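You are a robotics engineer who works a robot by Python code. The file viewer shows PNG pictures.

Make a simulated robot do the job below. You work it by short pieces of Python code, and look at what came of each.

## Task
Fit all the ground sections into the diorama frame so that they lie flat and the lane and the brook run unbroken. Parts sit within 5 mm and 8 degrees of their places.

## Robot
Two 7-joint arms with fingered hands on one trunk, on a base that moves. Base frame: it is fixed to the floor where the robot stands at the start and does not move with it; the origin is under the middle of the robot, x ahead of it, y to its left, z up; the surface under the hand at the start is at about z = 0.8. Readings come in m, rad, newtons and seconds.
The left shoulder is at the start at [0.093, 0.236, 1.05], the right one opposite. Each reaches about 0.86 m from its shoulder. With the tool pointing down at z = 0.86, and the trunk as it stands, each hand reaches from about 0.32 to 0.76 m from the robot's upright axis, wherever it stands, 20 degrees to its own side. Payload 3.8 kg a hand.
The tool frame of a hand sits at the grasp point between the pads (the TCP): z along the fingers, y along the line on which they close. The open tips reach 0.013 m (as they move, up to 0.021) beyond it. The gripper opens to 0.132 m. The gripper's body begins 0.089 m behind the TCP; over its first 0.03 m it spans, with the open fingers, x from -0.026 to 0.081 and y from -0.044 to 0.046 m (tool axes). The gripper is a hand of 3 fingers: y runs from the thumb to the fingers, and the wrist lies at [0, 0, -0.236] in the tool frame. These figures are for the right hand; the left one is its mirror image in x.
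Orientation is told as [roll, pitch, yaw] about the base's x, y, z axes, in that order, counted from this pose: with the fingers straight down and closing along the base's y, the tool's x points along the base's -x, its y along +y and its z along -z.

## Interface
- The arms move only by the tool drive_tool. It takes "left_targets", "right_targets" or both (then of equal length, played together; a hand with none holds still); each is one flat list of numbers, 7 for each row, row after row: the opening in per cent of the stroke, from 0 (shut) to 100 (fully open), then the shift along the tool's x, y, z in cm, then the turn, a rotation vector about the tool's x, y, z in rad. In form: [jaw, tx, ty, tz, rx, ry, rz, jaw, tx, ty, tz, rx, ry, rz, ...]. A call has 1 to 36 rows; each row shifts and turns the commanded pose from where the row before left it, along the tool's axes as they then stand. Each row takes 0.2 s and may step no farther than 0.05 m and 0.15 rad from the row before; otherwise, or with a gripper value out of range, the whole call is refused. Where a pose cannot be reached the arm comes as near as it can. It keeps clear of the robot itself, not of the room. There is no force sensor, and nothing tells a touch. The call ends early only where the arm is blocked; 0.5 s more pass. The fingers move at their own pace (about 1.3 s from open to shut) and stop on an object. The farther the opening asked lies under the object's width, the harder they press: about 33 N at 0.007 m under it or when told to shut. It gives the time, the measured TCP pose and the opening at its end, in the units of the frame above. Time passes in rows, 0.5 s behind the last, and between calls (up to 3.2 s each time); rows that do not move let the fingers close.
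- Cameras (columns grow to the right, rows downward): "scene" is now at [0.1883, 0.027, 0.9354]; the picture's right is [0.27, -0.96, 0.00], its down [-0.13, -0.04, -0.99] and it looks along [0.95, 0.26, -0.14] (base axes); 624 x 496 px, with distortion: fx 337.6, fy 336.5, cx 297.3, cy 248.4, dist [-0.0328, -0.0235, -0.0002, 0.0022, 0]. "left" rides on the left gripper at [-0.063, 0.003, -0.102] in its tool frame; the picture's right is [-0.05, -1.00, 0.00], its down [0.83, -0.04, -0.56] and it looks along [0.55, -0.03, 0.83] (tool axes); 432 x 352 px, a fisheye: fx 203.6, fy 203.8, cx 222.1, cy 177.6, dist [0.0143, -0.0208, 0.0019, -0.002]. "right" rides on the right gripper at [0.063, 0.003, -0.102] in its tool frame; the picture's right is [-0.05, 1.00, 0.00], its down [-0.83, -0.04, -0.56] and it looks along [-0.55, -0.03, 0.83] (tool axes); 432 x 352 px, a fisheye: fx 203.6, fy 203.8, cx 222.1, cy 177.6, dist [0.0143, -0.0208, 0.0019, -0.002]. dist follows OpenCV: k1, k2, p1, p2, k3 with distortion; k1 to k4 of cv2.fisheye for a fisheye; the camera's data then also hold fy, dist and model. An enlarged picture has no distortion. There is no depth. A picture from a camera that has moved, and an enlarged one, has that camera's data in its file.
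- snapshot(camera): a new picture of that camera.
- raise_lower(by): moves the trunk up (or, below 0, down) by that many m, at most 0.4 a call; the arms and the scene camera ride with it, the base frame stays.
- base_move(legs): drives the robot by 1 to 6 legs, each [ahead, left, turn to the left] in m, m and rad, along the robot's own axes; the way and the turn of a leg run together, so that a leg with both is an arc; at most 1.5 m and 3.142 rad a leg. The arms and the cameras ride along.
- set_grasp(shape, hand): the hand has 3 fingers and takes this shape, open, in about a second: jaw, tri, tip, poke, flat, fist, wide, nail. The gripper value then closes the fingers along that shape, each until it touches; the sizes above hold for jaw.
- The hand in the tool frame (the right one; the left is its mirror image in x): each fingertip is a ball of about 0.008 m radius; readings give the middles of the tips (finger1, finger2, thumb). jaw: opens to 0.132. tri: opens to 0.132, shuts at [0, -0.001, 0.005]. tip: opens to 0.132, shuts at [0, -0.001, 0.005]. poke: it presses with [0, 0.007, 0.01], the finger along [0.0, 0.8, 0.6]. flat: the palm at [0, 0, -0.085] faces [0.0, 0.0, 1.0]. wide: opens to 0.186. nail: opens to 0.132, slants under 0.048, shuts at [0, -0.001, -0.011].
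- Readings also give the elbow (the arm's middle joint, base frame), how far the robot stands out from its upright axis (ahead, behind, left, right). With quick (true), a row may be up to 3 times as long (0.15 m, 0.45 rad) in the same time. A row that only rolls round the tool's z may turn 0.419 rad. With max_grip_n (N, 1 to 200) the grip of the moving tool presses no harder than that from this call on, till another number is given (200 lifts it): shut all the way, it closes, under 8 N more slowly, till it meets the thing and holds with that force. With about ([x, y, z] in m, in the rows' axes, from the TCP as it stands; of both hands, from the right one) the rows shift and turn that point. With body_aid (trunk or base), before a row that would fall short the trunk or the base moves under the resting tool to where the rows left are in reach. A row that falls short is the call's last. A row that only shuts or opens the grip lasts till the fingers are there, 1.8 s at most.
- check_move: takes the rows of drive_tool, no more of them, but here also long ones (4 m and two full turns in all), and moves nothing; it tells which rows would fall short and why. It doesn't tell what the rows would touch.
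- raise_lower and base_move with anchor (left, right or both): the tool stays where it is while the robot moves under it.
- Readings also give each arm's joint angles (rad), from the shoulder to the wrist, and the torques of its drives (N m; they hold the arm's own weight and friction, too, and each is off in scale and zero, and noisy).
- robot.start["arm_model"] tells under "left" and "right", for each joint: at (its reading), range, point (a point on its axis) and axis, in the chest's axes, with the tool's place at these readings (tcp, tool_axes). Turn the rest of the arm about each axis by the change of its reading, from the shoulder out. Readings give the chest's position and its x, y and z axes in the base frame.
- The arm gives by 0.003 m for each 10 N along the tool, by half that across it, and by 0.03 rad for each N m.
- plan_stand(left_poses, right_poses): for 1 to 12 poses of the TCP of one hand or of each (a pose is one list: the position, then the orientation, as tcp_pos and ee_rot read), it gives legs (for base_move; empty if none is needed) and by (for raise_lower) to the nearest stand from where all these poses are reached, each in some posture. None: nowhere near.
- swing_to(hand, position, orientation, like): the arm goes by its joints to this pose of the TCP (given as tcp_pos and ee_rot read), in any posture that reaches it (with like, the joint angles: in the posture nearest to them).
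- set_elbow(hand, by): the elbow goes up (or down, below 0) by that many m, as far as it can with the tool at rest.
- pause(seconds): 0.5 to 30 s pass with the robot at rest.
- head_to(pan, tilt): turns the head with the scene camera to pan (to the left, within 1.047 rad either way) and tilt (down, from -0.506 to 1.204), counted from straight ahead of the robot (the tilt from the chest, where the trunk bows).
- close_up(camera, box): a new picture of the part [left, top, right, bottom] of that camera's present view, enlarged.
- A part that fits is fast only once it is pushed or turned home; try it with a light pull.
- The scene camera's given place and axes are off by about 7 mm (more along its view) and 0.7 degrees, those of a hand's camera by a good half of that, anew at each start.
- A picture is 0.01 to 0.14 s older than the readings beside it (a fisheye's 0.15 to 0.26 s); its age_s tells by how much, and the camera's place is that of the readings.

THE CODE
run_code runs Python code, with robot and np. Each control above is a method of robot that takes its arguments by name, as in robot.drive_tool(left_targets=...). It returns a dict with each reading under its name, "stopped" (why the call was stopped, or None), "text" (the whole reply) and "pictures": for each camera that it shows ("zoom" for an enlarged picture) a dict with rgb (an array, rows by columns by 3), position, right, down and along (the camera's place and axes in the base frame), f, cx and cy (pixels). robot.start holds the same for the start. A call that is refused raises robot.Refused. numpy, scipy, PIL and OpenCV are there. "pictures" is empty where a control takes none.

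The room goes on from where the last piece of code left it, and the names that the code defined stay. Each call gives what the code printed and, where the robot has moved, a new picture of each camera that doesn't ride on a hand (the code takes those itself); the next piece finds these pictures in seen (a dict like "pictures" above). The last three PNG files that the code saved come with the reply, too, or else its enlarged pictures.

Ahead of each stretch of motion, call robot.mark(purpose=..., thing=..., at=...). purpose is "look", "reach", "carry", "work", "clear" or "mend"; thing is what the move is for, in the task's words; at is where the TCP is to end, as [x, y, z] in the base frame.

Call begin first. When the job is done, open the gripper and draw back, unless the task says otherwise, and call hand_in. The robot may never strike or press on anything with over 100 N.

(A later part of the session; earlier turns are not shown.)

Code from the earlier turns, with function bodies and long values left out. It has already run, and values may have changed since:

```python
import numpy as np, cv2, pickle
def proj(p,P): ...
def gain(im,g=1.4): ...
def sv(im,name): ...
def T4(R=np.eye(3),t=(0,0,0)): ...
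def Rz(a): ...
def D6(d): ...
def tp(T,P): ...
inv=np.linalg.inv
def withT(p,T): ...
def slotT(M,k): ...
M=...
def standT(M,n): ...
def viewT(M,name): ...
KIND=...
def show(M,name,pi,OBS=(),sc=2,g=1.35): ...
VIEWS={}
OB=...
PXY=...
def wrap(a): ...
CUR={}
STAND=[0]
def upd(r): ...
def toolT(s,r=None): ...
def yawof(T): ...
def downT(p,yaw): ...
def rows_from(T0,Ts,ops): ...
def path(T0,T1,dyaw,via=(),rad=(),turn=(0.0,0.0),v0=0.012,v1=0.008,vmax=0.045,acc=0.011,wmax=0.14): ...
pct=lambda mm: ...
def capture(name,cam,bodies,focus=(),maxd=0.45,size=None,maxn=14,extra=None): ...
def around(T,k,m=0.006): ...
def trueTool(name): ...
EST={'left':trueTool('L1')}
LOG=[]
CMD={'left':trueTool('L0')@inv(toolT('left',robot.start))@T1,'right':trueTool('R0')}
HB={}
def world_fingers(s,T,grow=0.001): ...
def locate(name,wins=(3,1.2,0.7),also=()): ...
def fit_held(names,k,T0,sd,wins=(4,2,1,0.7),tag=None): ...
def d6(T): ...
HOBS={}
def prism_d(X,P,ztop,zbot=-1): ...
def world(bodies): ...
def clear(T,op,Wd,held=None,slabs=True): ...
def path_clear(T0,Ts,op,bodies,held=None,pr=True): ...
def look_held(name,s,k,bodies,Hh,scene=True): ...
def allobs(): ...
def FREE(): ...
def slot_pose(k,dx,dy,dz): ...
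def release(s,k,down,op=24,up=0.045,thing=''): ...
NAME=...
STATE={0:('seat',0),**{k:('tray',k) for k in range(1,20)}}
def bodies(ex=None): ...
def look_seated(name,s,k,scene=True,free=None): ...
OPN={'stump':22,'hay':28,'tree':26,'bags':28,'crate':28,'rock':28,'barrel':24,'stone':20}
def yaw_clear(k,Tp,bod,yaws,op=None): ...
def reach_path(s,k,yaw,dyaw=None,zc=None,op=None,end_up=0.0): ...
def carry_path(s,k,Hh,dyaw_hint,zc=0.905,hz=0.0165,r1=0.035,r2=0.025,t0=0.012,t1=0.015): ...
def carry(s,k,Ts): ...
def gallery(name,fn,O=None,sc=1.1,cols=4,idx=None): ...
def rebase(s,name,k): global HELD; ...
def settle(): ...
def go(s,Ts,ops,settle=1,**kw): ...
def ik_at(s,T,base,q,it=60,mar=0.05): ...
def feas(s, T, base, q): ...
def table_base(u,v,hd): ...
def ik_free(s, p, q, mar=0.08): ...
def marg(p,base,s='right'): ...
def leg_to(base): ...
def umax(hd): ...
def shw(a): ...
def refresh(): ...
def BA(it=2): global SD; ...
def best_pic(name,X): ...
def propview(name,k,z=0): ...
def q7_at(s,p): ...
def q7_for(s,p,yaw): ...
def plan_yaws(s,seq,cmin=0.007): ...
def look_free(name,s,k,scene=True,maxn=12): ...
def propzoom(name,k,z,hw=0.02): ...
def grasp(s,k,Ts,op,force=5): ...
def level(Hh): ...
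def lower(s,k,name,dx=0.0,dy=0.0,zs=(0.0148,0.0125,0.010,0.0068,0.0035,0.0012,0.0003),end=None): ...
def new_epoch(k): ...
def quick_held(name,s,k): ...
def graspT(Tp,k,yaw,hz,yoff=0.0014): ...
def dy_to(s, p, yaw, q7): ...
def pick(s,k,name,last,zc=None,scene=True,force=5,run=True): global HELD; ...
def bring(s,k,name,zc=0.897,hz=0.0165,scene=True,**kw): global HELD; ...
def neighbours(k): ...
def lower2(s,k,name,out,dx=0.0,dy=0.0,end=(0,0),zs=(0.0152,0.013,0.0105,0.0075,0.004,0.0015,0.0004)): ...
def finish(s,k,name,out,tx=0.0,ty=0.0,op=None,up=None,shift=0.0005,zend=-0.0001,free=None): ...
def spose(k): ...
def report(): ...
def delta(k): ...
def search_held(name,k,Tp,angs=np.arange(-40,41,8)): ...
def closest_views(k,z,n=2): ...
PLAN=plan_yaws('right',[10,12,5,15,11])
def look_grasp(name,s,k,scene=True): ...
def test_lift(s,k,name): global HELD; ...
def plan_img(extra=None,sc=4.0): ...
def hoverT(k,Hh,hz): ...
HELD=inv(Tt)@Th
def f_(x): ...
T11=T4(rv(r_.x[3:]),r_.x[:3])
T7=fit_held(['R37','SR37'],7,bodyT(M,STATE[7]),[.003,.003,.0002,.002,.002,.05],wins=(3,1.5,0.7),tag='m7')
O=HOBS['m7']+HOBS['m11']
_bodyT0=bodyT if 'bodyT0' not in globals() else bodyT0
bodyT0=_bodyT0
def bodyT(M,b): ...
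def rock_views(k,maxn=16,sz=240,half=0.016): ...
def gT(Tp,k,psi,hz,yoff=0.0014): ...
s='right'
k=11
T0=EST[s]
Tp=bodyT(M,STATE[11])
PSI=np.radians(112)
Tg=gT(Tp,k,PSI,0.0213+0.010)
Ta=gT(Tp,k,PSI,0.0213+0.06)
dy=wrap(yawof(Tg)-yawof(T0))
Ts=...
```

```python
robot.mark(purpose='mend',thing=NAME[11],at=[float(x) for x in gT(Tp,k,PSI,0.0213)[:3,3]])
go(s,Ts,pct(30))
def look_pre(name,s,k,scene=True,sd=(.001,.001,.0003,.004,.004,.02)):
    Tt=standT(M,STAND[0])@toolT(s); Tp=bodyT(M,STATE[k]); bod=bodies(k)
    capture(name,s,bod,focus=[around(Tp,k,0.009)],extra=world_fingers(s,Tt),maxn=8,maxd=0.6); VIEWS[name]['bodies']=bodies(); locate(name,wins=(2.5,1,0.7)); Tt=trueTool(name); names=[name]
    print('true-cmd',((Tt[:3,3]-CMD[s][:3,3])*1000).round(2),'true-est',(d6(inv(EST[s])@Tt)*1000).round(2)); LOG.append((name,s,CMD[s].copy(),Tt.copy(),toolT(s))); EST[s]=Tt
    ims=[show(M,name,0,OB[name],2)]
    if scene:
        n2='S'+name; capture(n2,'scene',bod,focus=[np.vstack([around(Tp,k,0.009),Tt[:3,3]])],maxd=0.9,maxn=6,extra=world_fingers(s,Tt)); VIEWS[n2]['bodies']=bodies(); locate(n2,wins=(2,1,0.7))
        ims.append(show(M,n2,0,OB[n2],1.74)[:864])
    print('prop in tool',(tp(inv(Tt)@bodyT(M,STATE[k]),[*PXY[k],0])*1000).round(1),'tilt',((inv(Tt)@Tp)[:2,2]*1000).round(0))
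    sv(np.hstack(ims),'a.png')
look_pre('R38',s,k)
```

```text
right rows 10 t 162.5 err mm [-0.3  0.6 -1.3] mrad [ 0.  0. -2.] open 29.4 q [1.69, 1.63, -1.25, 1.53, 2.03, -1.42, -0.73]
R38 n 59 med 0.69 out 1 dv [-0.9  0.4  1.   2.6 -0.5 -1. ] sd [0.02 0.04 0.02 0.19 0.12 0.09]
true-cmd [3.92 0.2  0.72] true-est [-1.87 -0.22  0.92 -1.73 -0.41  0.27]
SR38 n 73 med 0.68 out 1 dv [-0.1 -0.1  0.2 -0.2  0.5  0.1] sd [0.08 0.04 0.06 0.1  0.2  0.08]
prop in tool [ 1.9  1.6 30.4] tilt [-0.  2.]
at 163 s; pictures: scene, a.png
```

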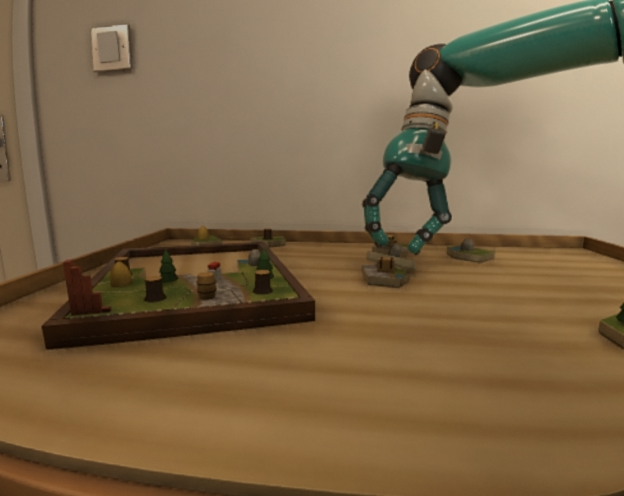

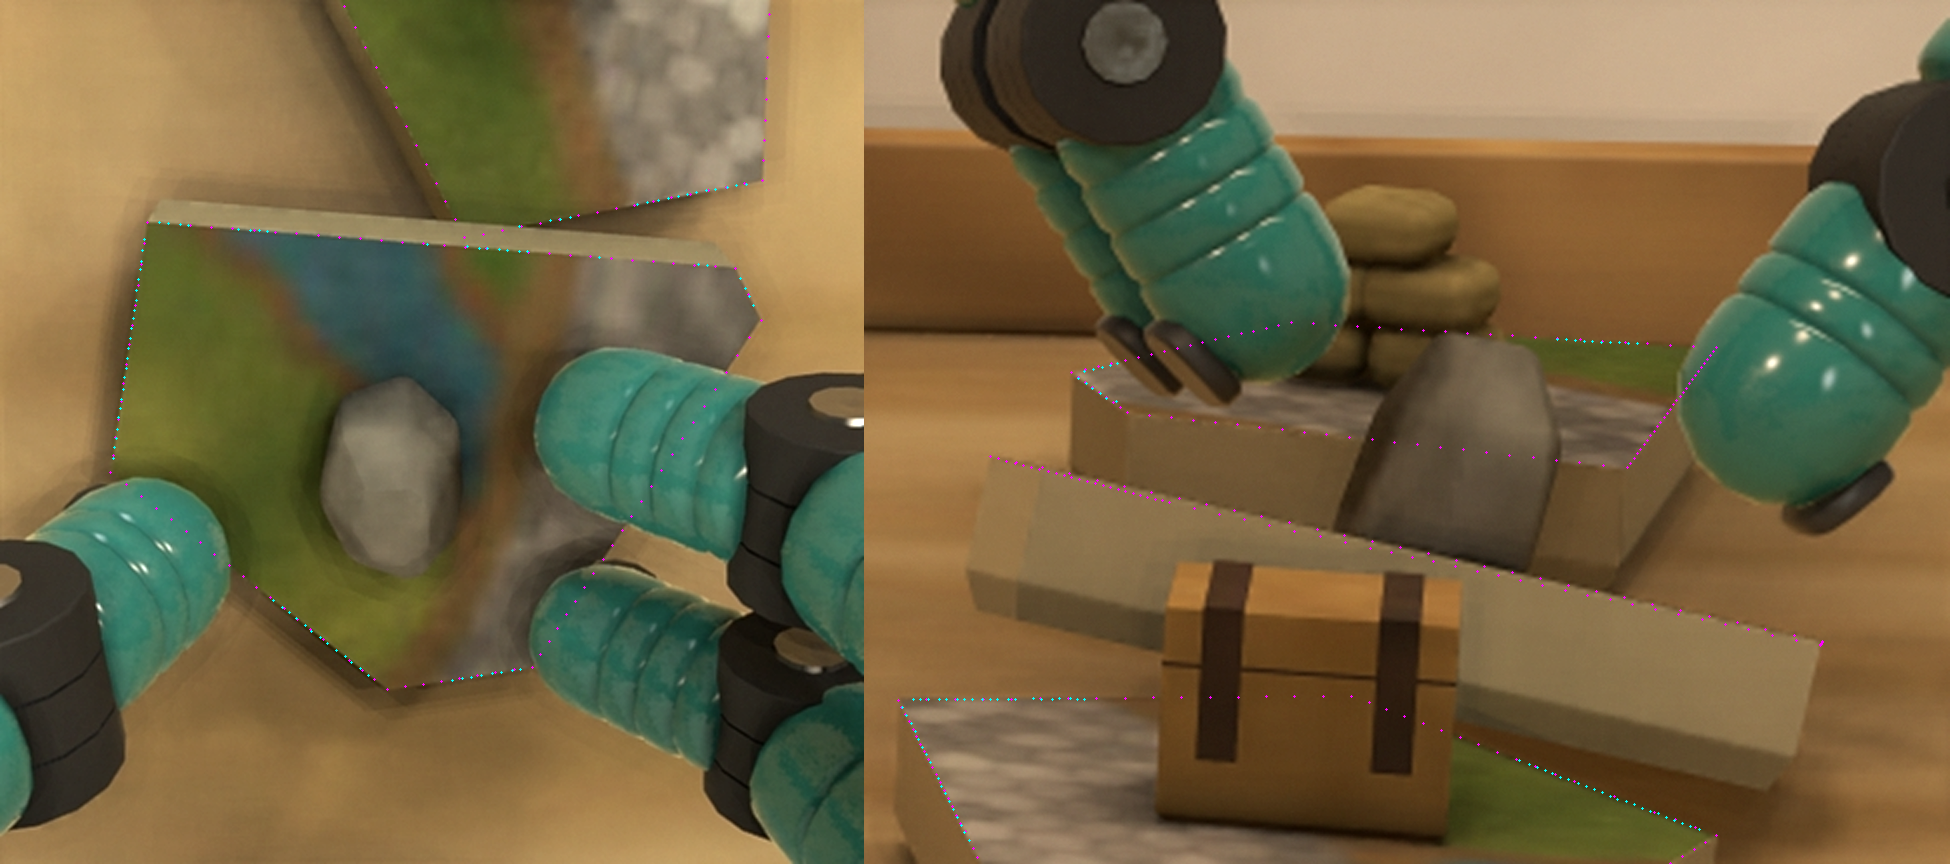

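```python
def close_in(s,k,psi,hz,op,name,force=5,scene=True,purpose='reach'):
    global HELD
    T0=EST[s]; Tg=gT(bodyT(M,STATE[k]),k,psi,hz); d=d6(inv(T0)@Tg); Ts=[T0@D6(d*np.array([a,a,b,a,a,a])) for a,b in ((0.7,0.4),(1,0.8))]+[Tg]; Tn=T4(t=(0,0,-0.00005))@Tg
    robot.mark(purpose=purpose,thing=NAME[k],at=[float(x) for x in Tg[:3,3]])
    go(s,Ts+[Tn,Tn],[pct(op)]*(len(Ts)+1)+[0],settle=0,max_grip_n=force); HELD=look_grasp(name,s,k,scene=scene)
close_in(s,11,PSI,0.0212,30,'R39',purpose='mend')
```

```text
right rows 5 t 164.5 err mm [-2.4 -2.3  1.1] mrad [ 2. -2. -3.] open 13.4 q [1.67, 1.63, -1.25, 1.55, 2.03, -1.4, -0.72]
R39 n 52 med 0.82 out 1 dv [-1.5  2.8  1.4  2.4 -0.9 -0.2] sd [0.02 0.04 0.02 0.19 0.12 0.1 ]
true-cmd [ 4.36 -0.88  1.13] true-est [ 0.1  -1.09 -0.64 -3.19 -0.81  1.06]
SR39 n 73 med 0.65 out 0 dv [-0.1 -0.1  0.2 -0.1  0.4 -0.1] sd [0.08 0.04 0.06 0.1  0.21 0.07]
search (41, -16)
held 11 [('R39', 2, 21, 0.0), ('R39', 3, 13, 0.1), ('R39', 4, 6, 0.1)]
  d [-0.01  0.05  0.   -1.54 -1.26  0.41] sd [ 0.11  0.5   0.7  22.25 15.04  6.37]
moved on the tray [-0.   0.3  0.  -3.7 -2.3  7.1] prop in tool [-0.3  2.3 21.8] tilt in tool [-5.  4.] tips [[0.0119, 0.0151, 0.0058], [-0.0122, 0.0144, 0.0048], [0.0, -0.0156, 0.0046]]
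at 164 s; pictures: scene, a.png
```

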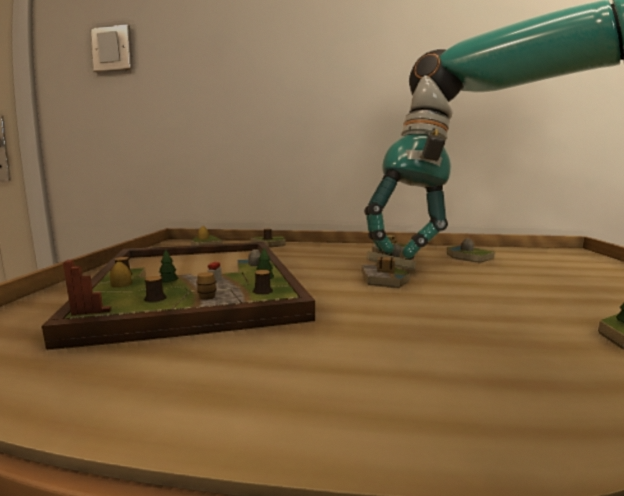

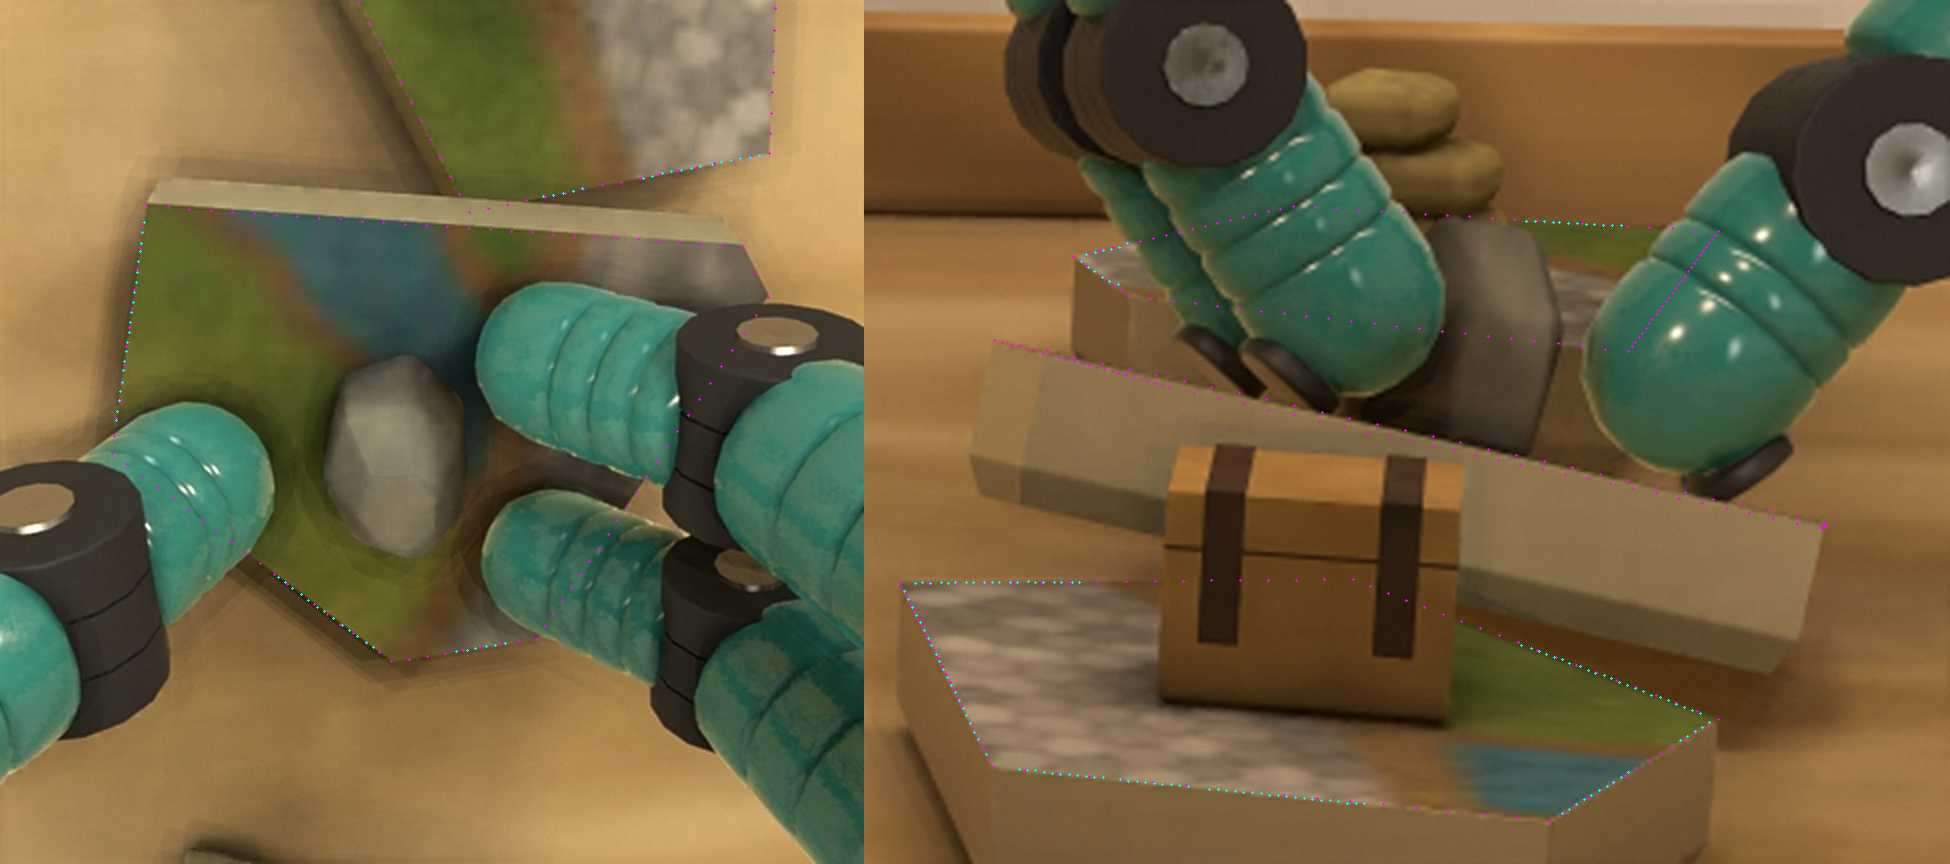

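```python
upd({a:b for a,b in robot.snapshot(camera='right').items() if b is not None}); print(CUR['right_opening'],CUR['time_s'])
HELD=look_grasp('R40',s,11)
```

```text
0.0134 164.5
R40 n 52 med 0.83 out 1 dv [-1.5  2.8  1.4  2.3 -0.9 -0.2] sd [0.02 0.04 0.02 0.19 0.12 0.1 ]
true-cmd [ 4.36 -0.88  1.13] true-est [ 0.   -0.    0.    0.   -0.02  0.01]
SR40 n 74 med 0.70 out 1 dv [-0.  -0.1  0.2 -0.1  0.4 -0.1] sd [0.08 0.04 0.06 0.1  0.2  0.07]
search (41, -8)
held 11 [('R40', 2, 20, 0.0), ('R40', 3, 14, 0.0), ('R40', 4, 6, 0.1)]
  d [ 0.01 -0.   -0.   -0.74  1.64 -0.66] sd [ 0.11  0.5   0.7  22.23 14.73  6.4 ]
moved on the tray [ 0.   0.2  0.1 -2.6  0.1  7.6] prop in tool [-0.2  2.4 21.7] tilt in tool [-3.  2.] tips [[0.0119, 0.0151, 0.0058], [-0.0122, 0.0144, 0.0048], [0.0, -0.0156, 0.0046]]
at 164 s; pictures: a.png
```

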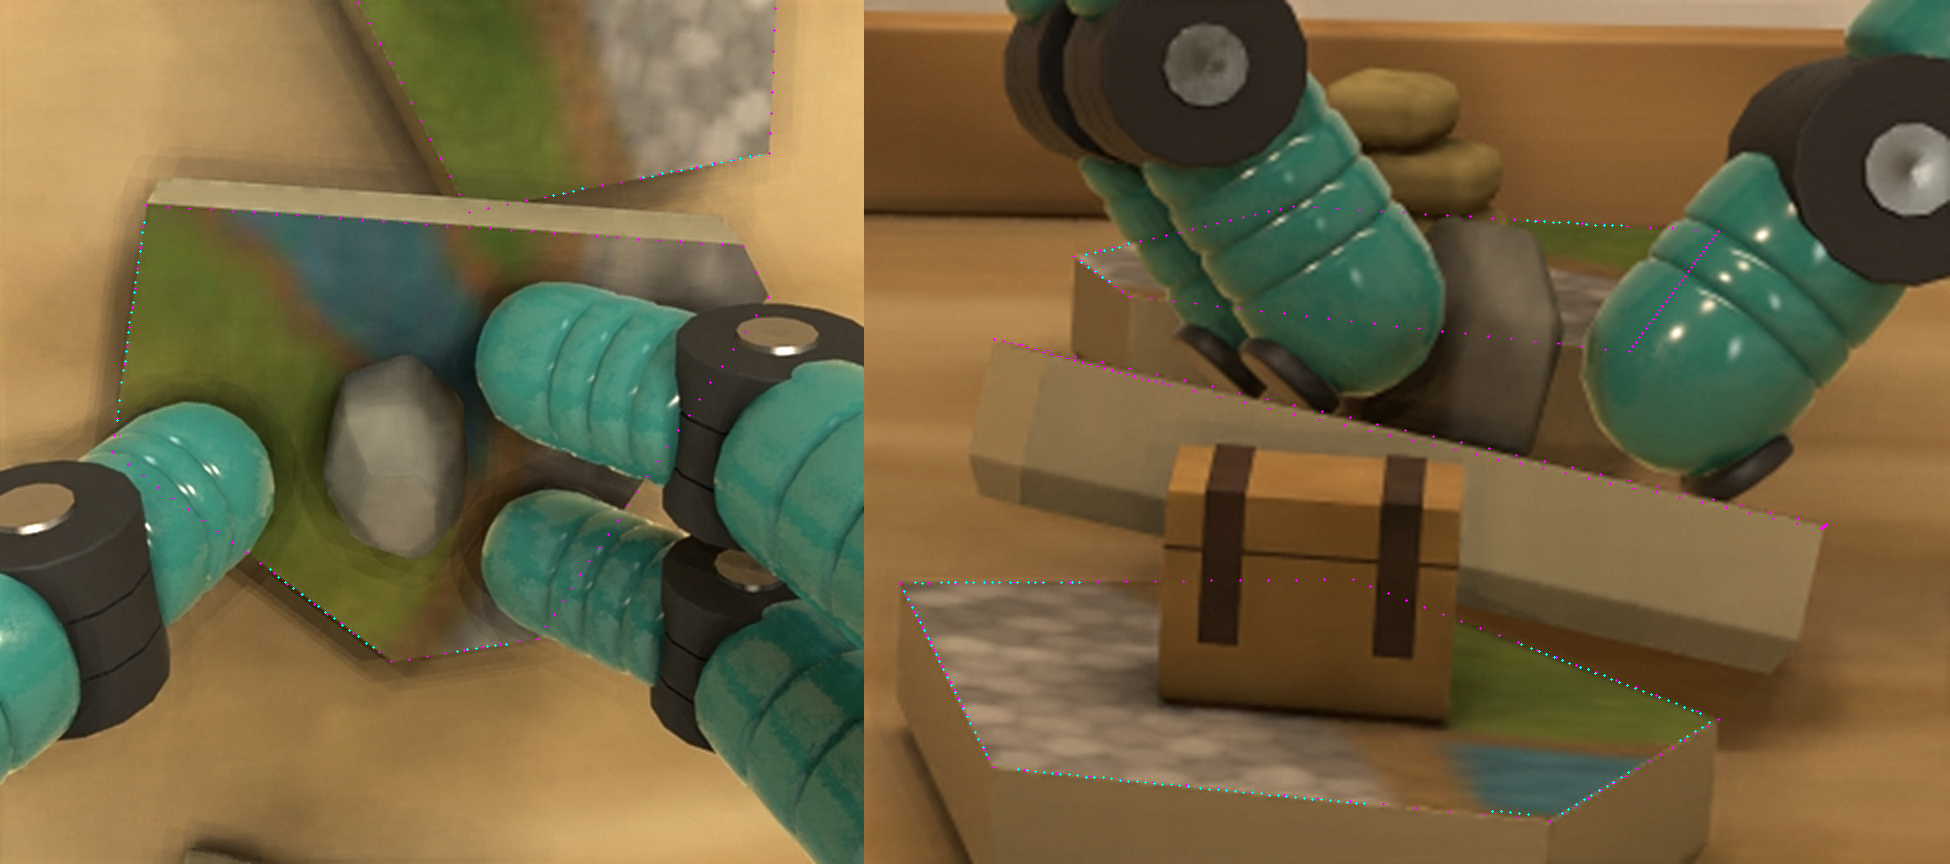

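```python
upd(robot.pause(seconds=0.6)); print(CUR['right_opening'],CUR['time_s'])
HELD=look_grasp('R41',s,11)
```

```text
0.007 165.1
R41 n 51 med 0.95 out 0 dv [-1.6  3.1  0.8  1.9 -0.7 -0.2] sd [0.02 0.04 0.02 0.19 0.12 0.1 ]
true-cmd [ 4.4  -0.88  1.81] true-est [ 0.1   0.13 -0.66  0.21 -0.11 -0.3 ]
SR41 n 74 med 0.59 out 0 dv [-0.1 -0.1  0.2 -0.2  0.5  0. ] sd [0.08 0.04 0.06 0.1  0.2  0.07]
search (51, -8)
held 11 [('R41', 1, 12, 0.1), ('R41', 2, 22, 0.2), ('R41', 3, 12, 0.3), ('R41', 4, 4, 0.1)]
  d [ 0.    0.01 -0.01  0.24 -0.22 -0.1 ] sd [ 0.1   0.33  0.7   9.41 13.95  4.14]
moved on the tray [ 0.  -0.   0.1  2.5  1.1  6.9] prop in tool [-0.2  2.3 22.4] tilt in tool [2. 3.] tips [[0.0124, 0.0108, 0.0064], [-0.0115, 0.0122, 0.0053], [-0.0003, -0.0134, 0.0044]]
at 165 s; pictures: scene, a.png
```

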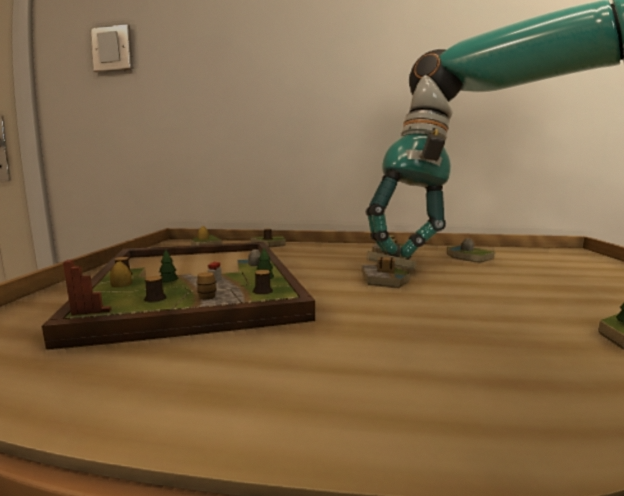

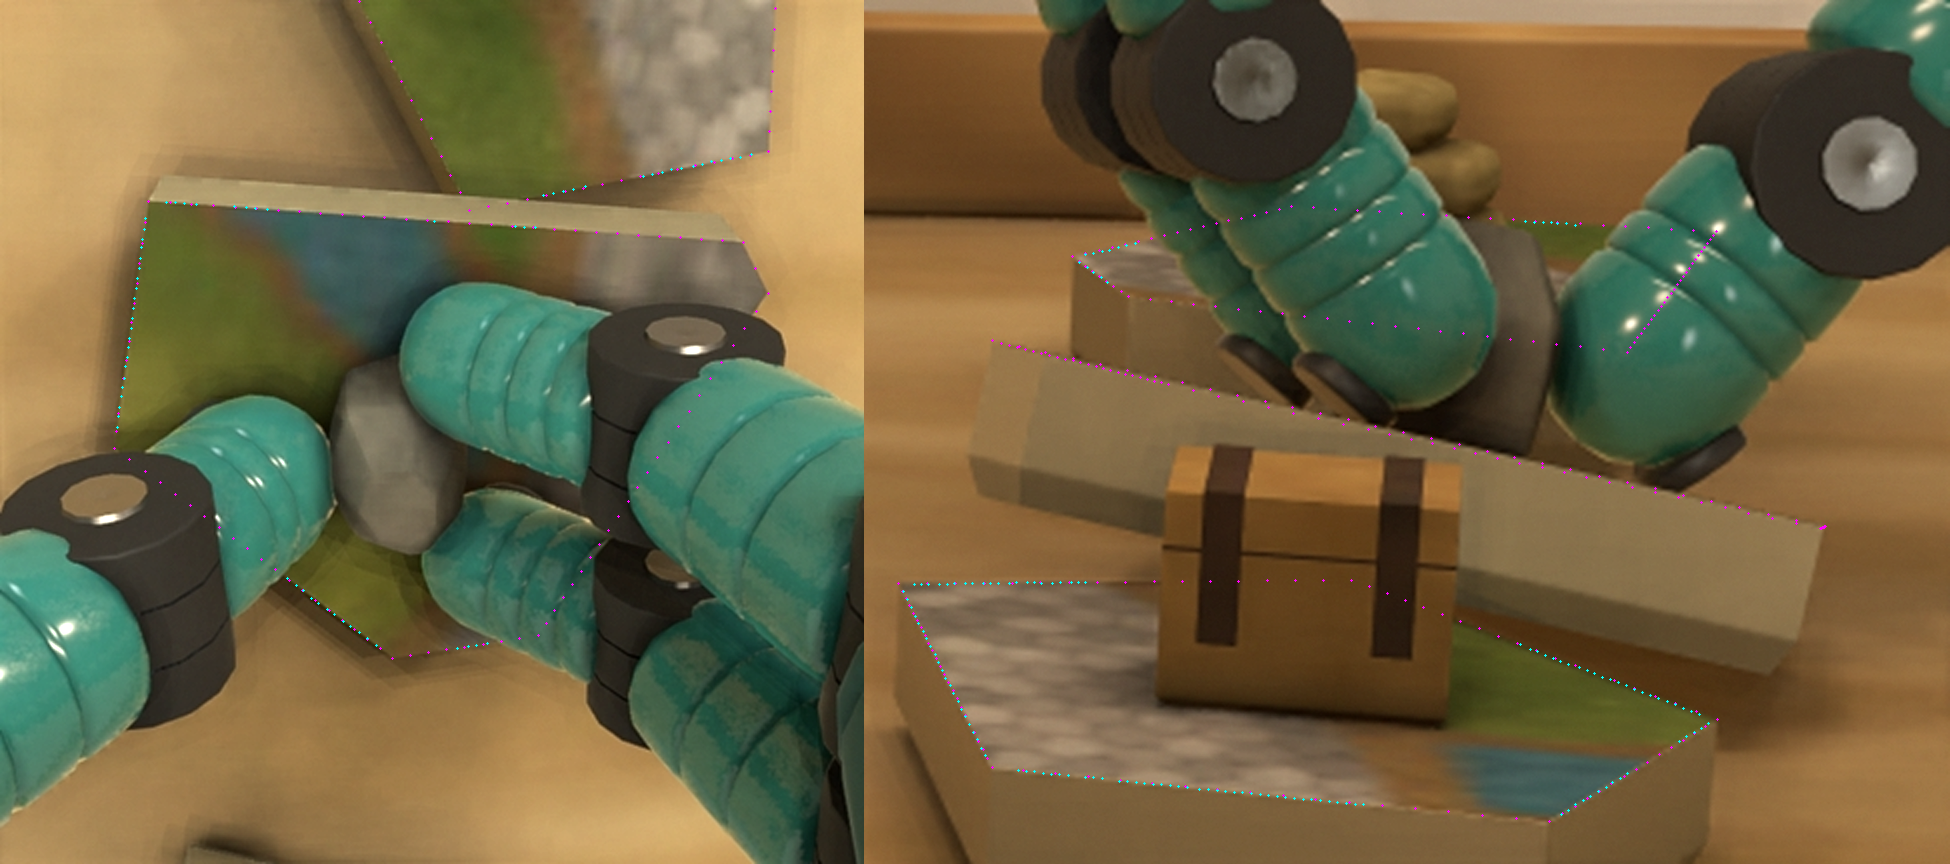

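```python
test_lift('right',11,'R42'); print(CUR['right_fingertips'], (tp(HELD,[*PXY[11],0])*1000).round(1))
```

```text
right rows 3 t 166.2 err mm [-2.9  0.9 -2.6] mrad [ 0. -3. -1.] open 7.0 q [1.7, 1.64, -1.23, 1.55, 2.03, -1.44, -0.71]
R42 n 60 med 0.89 out 0 dv [-3.   1.2  1.2  0.8 -0.4  0.3] sd [0.03 0.05 0.03 0.22 0.14 0.1 ]
SR42 n 70 med 0.73 out 2 dv [-0.1 -0.1  0.2 -0.3  0.5  0.1] sd [0.08 0.04 0.06 0.11 0.21 0.08]
held 11 [('R42', 0, 4, 0.1), ('R42', 1, 21, 0.0), ('R42', 2, 23, 0.0), ('R42', 3, 11, 0.0)]
  d [-0.    0.12  0.4   1.14 -5.31 -0.79] sd [ 0.06  0.07  0.14  4.38 19.87  5.83]
held 11 [('R42', 0, 4, 0.0), ('R42', 1, 22, 0.0), ('R42', 2, 23, 0.0), ('R42', 3, 11, 0.0)]
  d [-0.    0.   -0.01  0.03 -1.04 -0.33] sd [ 0.06  0.07  0.14  4.27 18.93  5.58]
slip [-0.   0.1  0.4  1.2 -6.4 -1.1]
[[0.012, 0.0099, 0.0043], [-0.0115, 0.0122, 0.0053], [-0.0003, -0.0134, 0.0044]] [-0.3  2.2 22. ]
at 167 s; pictures: scene, a.png
```

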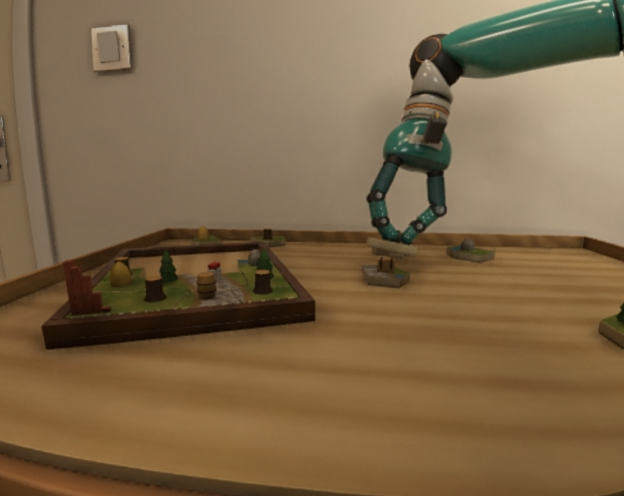

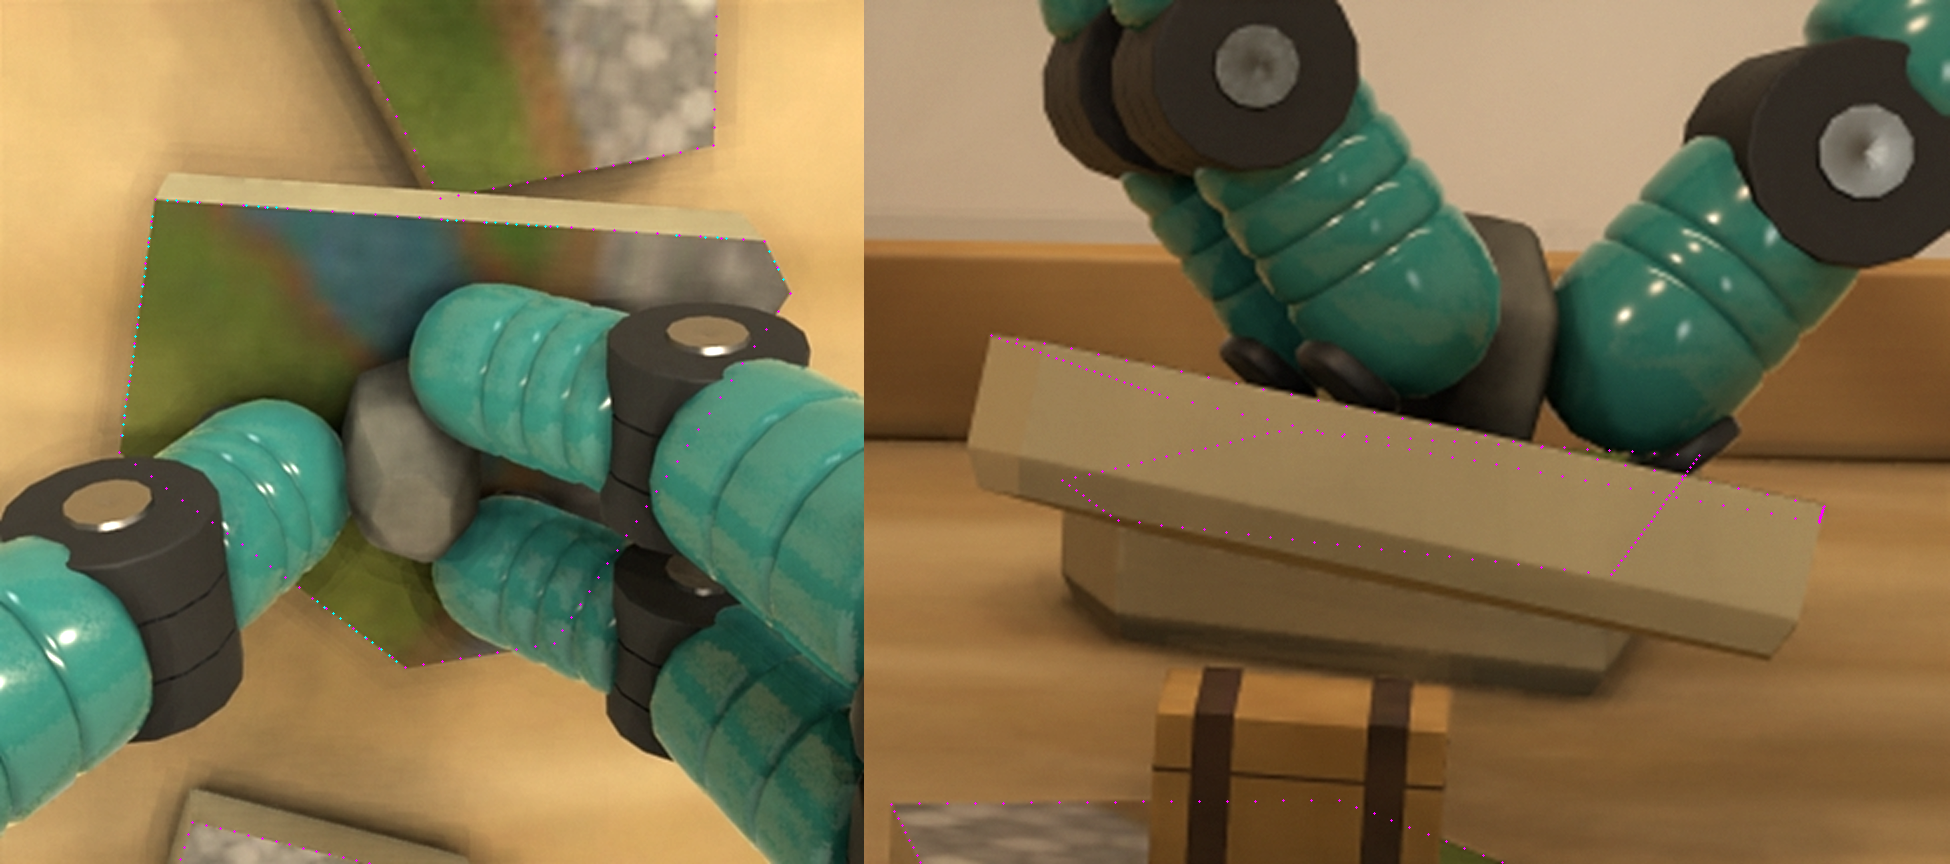

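```python
PLAN[11]['dy']=0.72
bring('right',11,'R43',zc=0.897,t0=0.002)
```

```text
turn 39 rows 10
 clr f 35 43 51 60 59 44 43 50 38 30
 clr h 20 24 30 32 31 23 25 30 16 9
right rows 10 t 169.0 err mm [-0.8  0.8 -3.2] mrad [-2. -6.  3.] open 6.9 q [2.01, 0.91, -1.32, 1.26, 1.66, -1.59, -0.91]
R43 n 52 med 1.02 out 3 dv [ 0.6  0.5 -0.2 -0.2 -0.5 -0.2] sd [0.03 0.04 0.02 0.21 0.17 0.13]
true-cmd [ 2.8   1.09 -0.55] true-est [-0.69  2.06  1.94  5.16  1.22 -2.08]
held 11 [('R43', 0, 4, 0.2), ('R43', 1, 32, 0.1), ('R43', 2, 23, 0.1), ('R43', 3, 12, 0.2)]
  d [ 0.01  0.01  0.03 -0.16 -1.55  2.16] sd [ 0.06  0.07  0.14  3.95 17.39  5.21]
SR43 n 68 med 0.64 out 0 dv [-0.1  0.   0.2 -0.   0.5 -0. ] sd [0.09 0.04 0.06 0.11 0.21 0.08]
held 11 [('R43', 0, 4, 0.3), ('R43', 1, 33, 0.2), ('R43', 2, 23, 0.8), ('R43', 3, 12, 0.5), ('SR43', 0, 5, 0.5), ('SR43', 1, 59, 0.2), ('SR43', 2, 7, 0.5), ('SR43', 3, 10, 0.0), ('SR43', 5, 13, 0.8)]
  d [ 0.04 -0.02  0.07 -3.17 -7.25  0.54] sd [0.04 0.04 0.05 2.18 2.11 2.22]
held vs slot [ -2.03   0.86  14.63  -2.37 -12.49   2.61]  slip [ 0.  -0.   0.1 -3.2 -7.2  0.5]
at 170 s; pictures: scene, a.png
```

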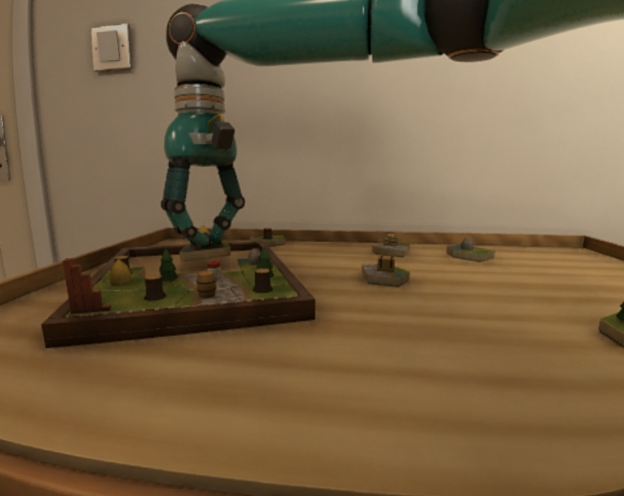

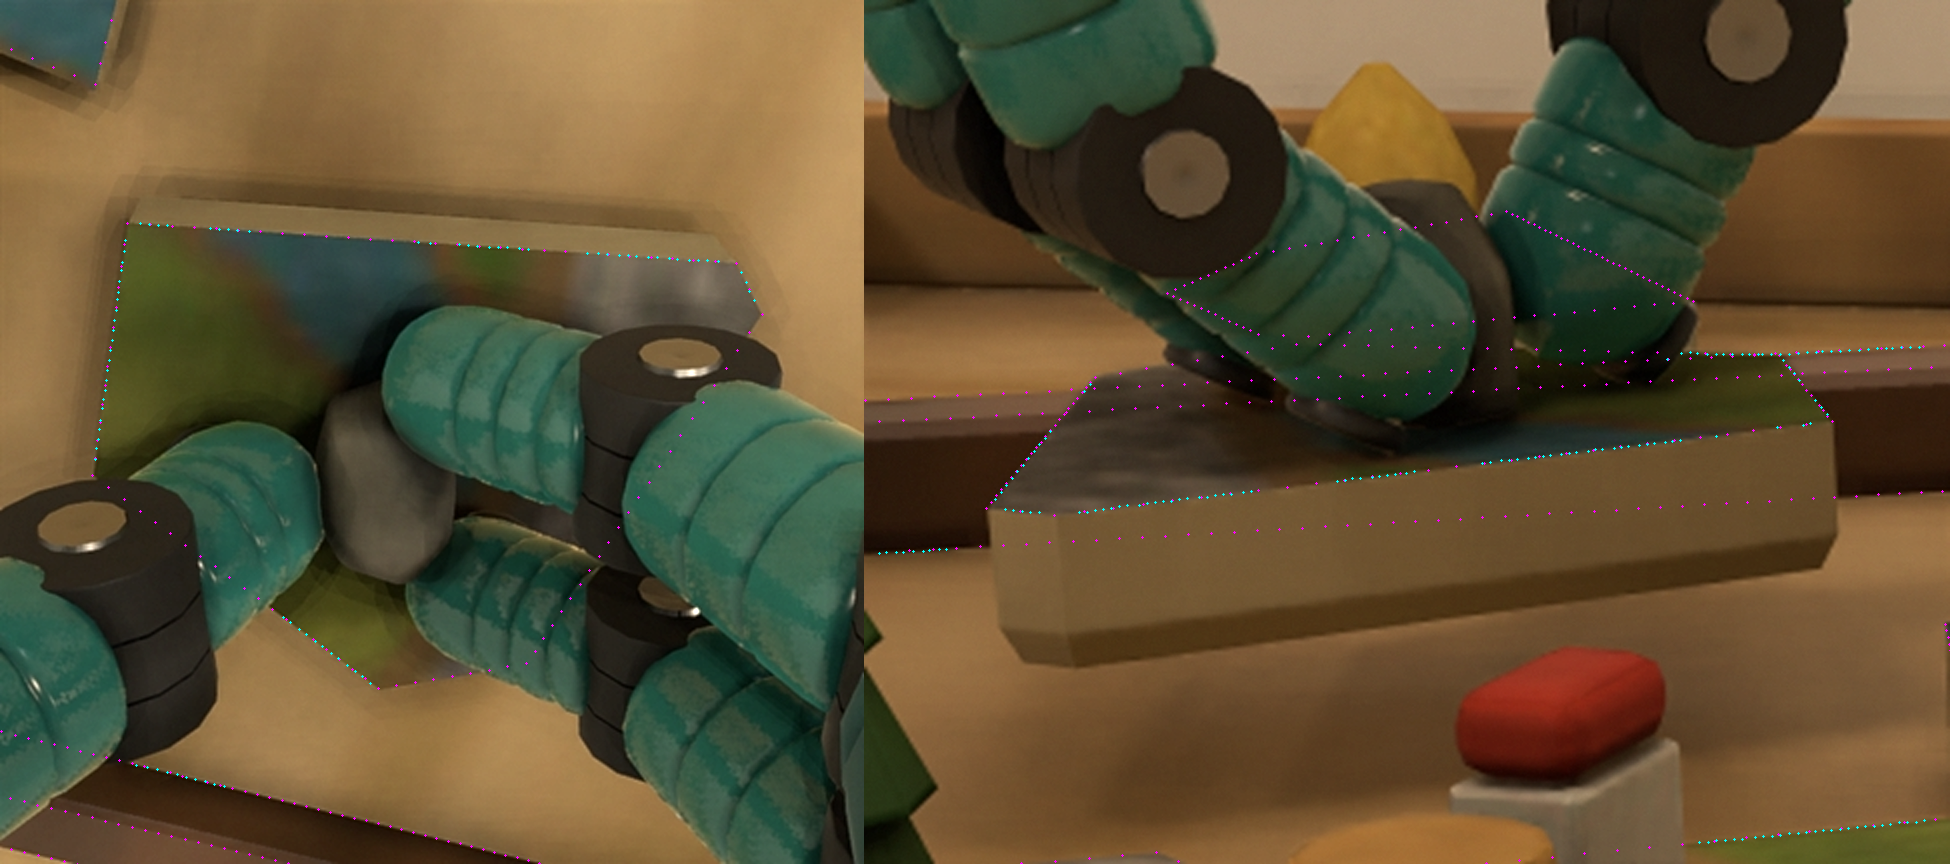

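```python
lower2('right',11,'R43','R44',dx=0.0004,dy=0.0003,end=(0.0004,0.0003),zs=(0.0125,0.009,0.0055,0.0025,0.0005))
```

```text
held vs slot [ -2.03   0.86  14.63  -2.37 -12.49   2.61]
right rows 5 t 170.8 err mm [-1.  -1.3  1.7] mrad [ 1. -4.  1.] open 6.9 q [1.98, 0.93, -1.32, 1.3, 1.65, -1.56, -0.9]
R44 n 28 med 0.58 out 0 dv [ 0.1  0.5 -0.8  0.8  0.6  1.8] sd [0.08 0.06 0.02 0.29 0.36 0.15]
true-est [ 2.16  0.41 -2.02  3.16  1.75 -2.37]
held 11 [('R44', 0, 4, 0.1), ('R44', 1, 33, 0.0), ('R44', 2, 22, 0.1), ('R44', 3, 11, 0.2)]
  d [-0.02  0.01  0.    1.67  0.82  1.28] sd [ 0.05  0.06  0.14  4.01 10.67  3.81]
held vs slot [ 0.9  -1.87  2.51  1.24 -2.75  3.67]  slip [-0.   0.   0.   1.7  0.8  1.3]
at 171 s; pictures: scene, a.png
```

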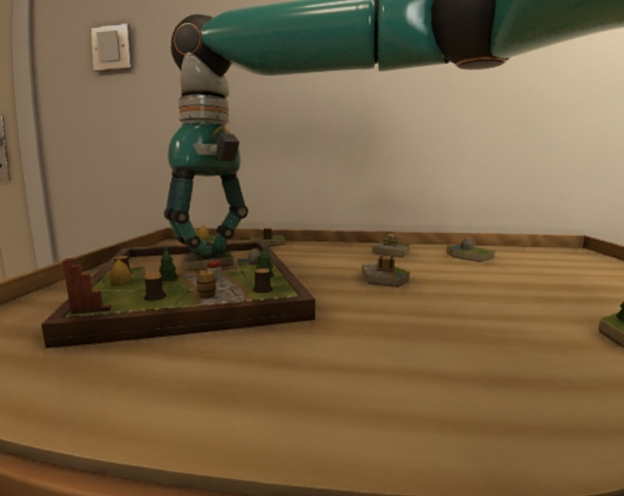

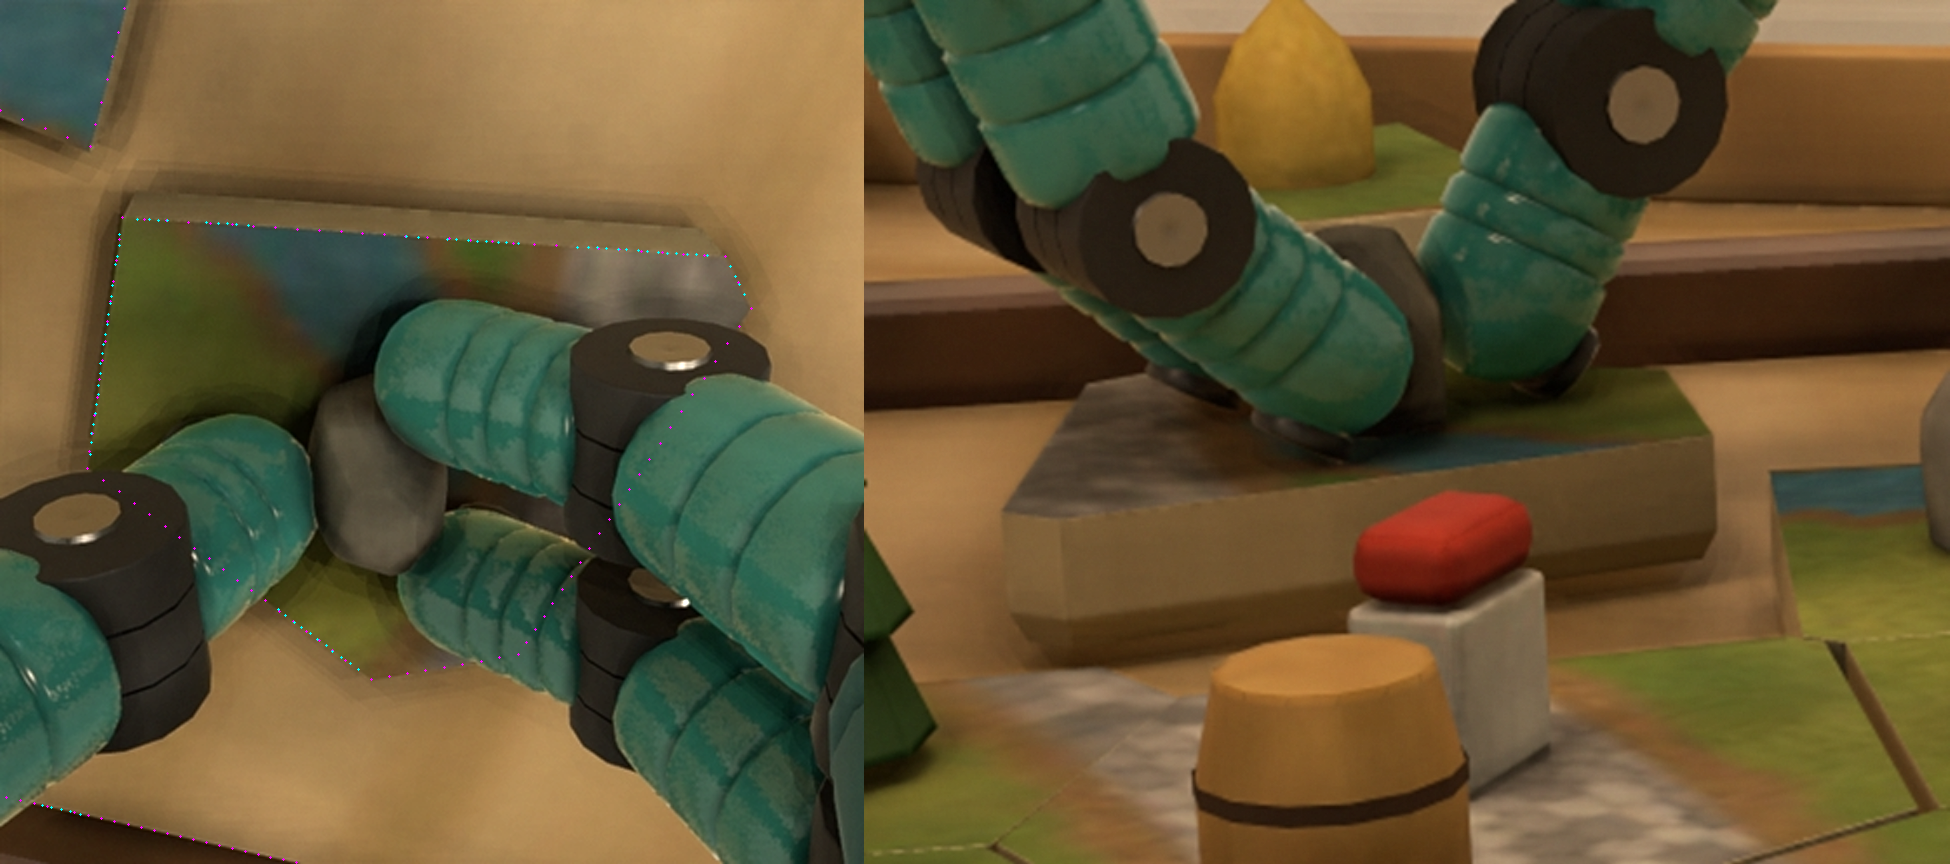

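```python
def finish(s,k,name,out,tx=0.0,ty=0.0,op=None,up=None,shift=0.0,zend=0.0,free=None,scene=True):
    EST[s]=trueTool(name); Th=EST[s]@HELD; Tv=bodyT(M,('held',k,name))
    dl=d6(inv(Th)@Tv); Hh=HELD@T4(Rz(dl[5]),(dl[0]*0.6,dl[1]*0.6,dl[2]*0.3)); cur=d6(inv(slotT(M,k))@EST[s]@Hh)
    th=-(inv(slotT(M,k))@EST[s])[:2,1]; tgt=np.array([tx,ty])-shift*th
    D=slotT(M,k)@T4(t=(tgt[0],tgt[1],zend))@T4(Rz(-cur[5]))@T4(t=-cur[:3])@inv(slotT(M,k)); Td=D@EST[s]; print('now',(cur*1000).round(2),'move',((Td[:3,3]-EST[s][:3,3])*1000).round(2))
    op=op or OPN[KIND[k]]; up=up or (0.048 if KIND[k]!='tree' else 0.052)
    Tu=T4(t=(0,0,up))@Td; Ts=path(Td,Tu,0,v0=0.005,v1=0.012,acc=0.009); Td2=T4(t=(0,0,-0.00005))@Td
    pre=[T4(t=(0,0,(cur[2]-zend)*0.5))@Td,Td] if np.linalg.norm(Td[:3,3]-EST[s][:3,3])>0.002 else [Td]
    robot.mark(purpose='clear',thing=NAME[k],at=[float(x) for x in Tu[:3,3]])
    go(s,pre+[Td2,Td2]+Ts,[0]*(len(pre)+1)+[pct(op)]*(len(Ts)+1))
    look_seated(out,s,k,scene=scene,free=[k]+(neighbours(k) if free is None else free)); BA(1); report()
finish('right',11,'R44','R45',tx=-0.0001,ty=0.0006,op=25,zend=0.0001)
```

```text
now [ 0.91 -1.87  2.51 -0.43 -3.58  3.66] move [ 1.22  2.36 -2.41]
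right rows 8 t 174.0 err mm [ 2.1 -2.8 -1.2] mrad [ 4.  2. -3.] open 24.9 q [2.05, 0.93, -1.28, 1.26, 1.68, -1.64, -0.91]
R45 58 dv [ 0.7 -0.5 -0.6  0.  -2.2  0.9] true-cmd [ 1.59 -1.1   1.98] true-est [ 0.32 -0.56 -0.51 -3.49 -2.52  1.87]
s_11 [-0.44  0.69 -0.9 ] sd [0.04 0.04 1.78]
out [('R45', (('seat2', 1, 4), 4), 5.3), ('R45', (('seat', 15), 3), -6.8)]
obs 6083 med 0.4 out 29
seated {1: [-0.6, -0.1, 1.6], 2: [0.3, 1.1, 18.5], 5: [-0.2, -0.4, -1.1], 9: [-0.0, -0.5, 0.2], 10: [0.0, -0.1, 1.0], 11: [-0.4, 0.7, -0.5], 12: [0.7, 0.1, -1.7], 13: [-0.7, 0.1, 0.5], 14: [0.2, -0.1, -8.4], 15: [0.1, -1.5, -6.5]}
at 175 s; pictures: scene, a.png
```

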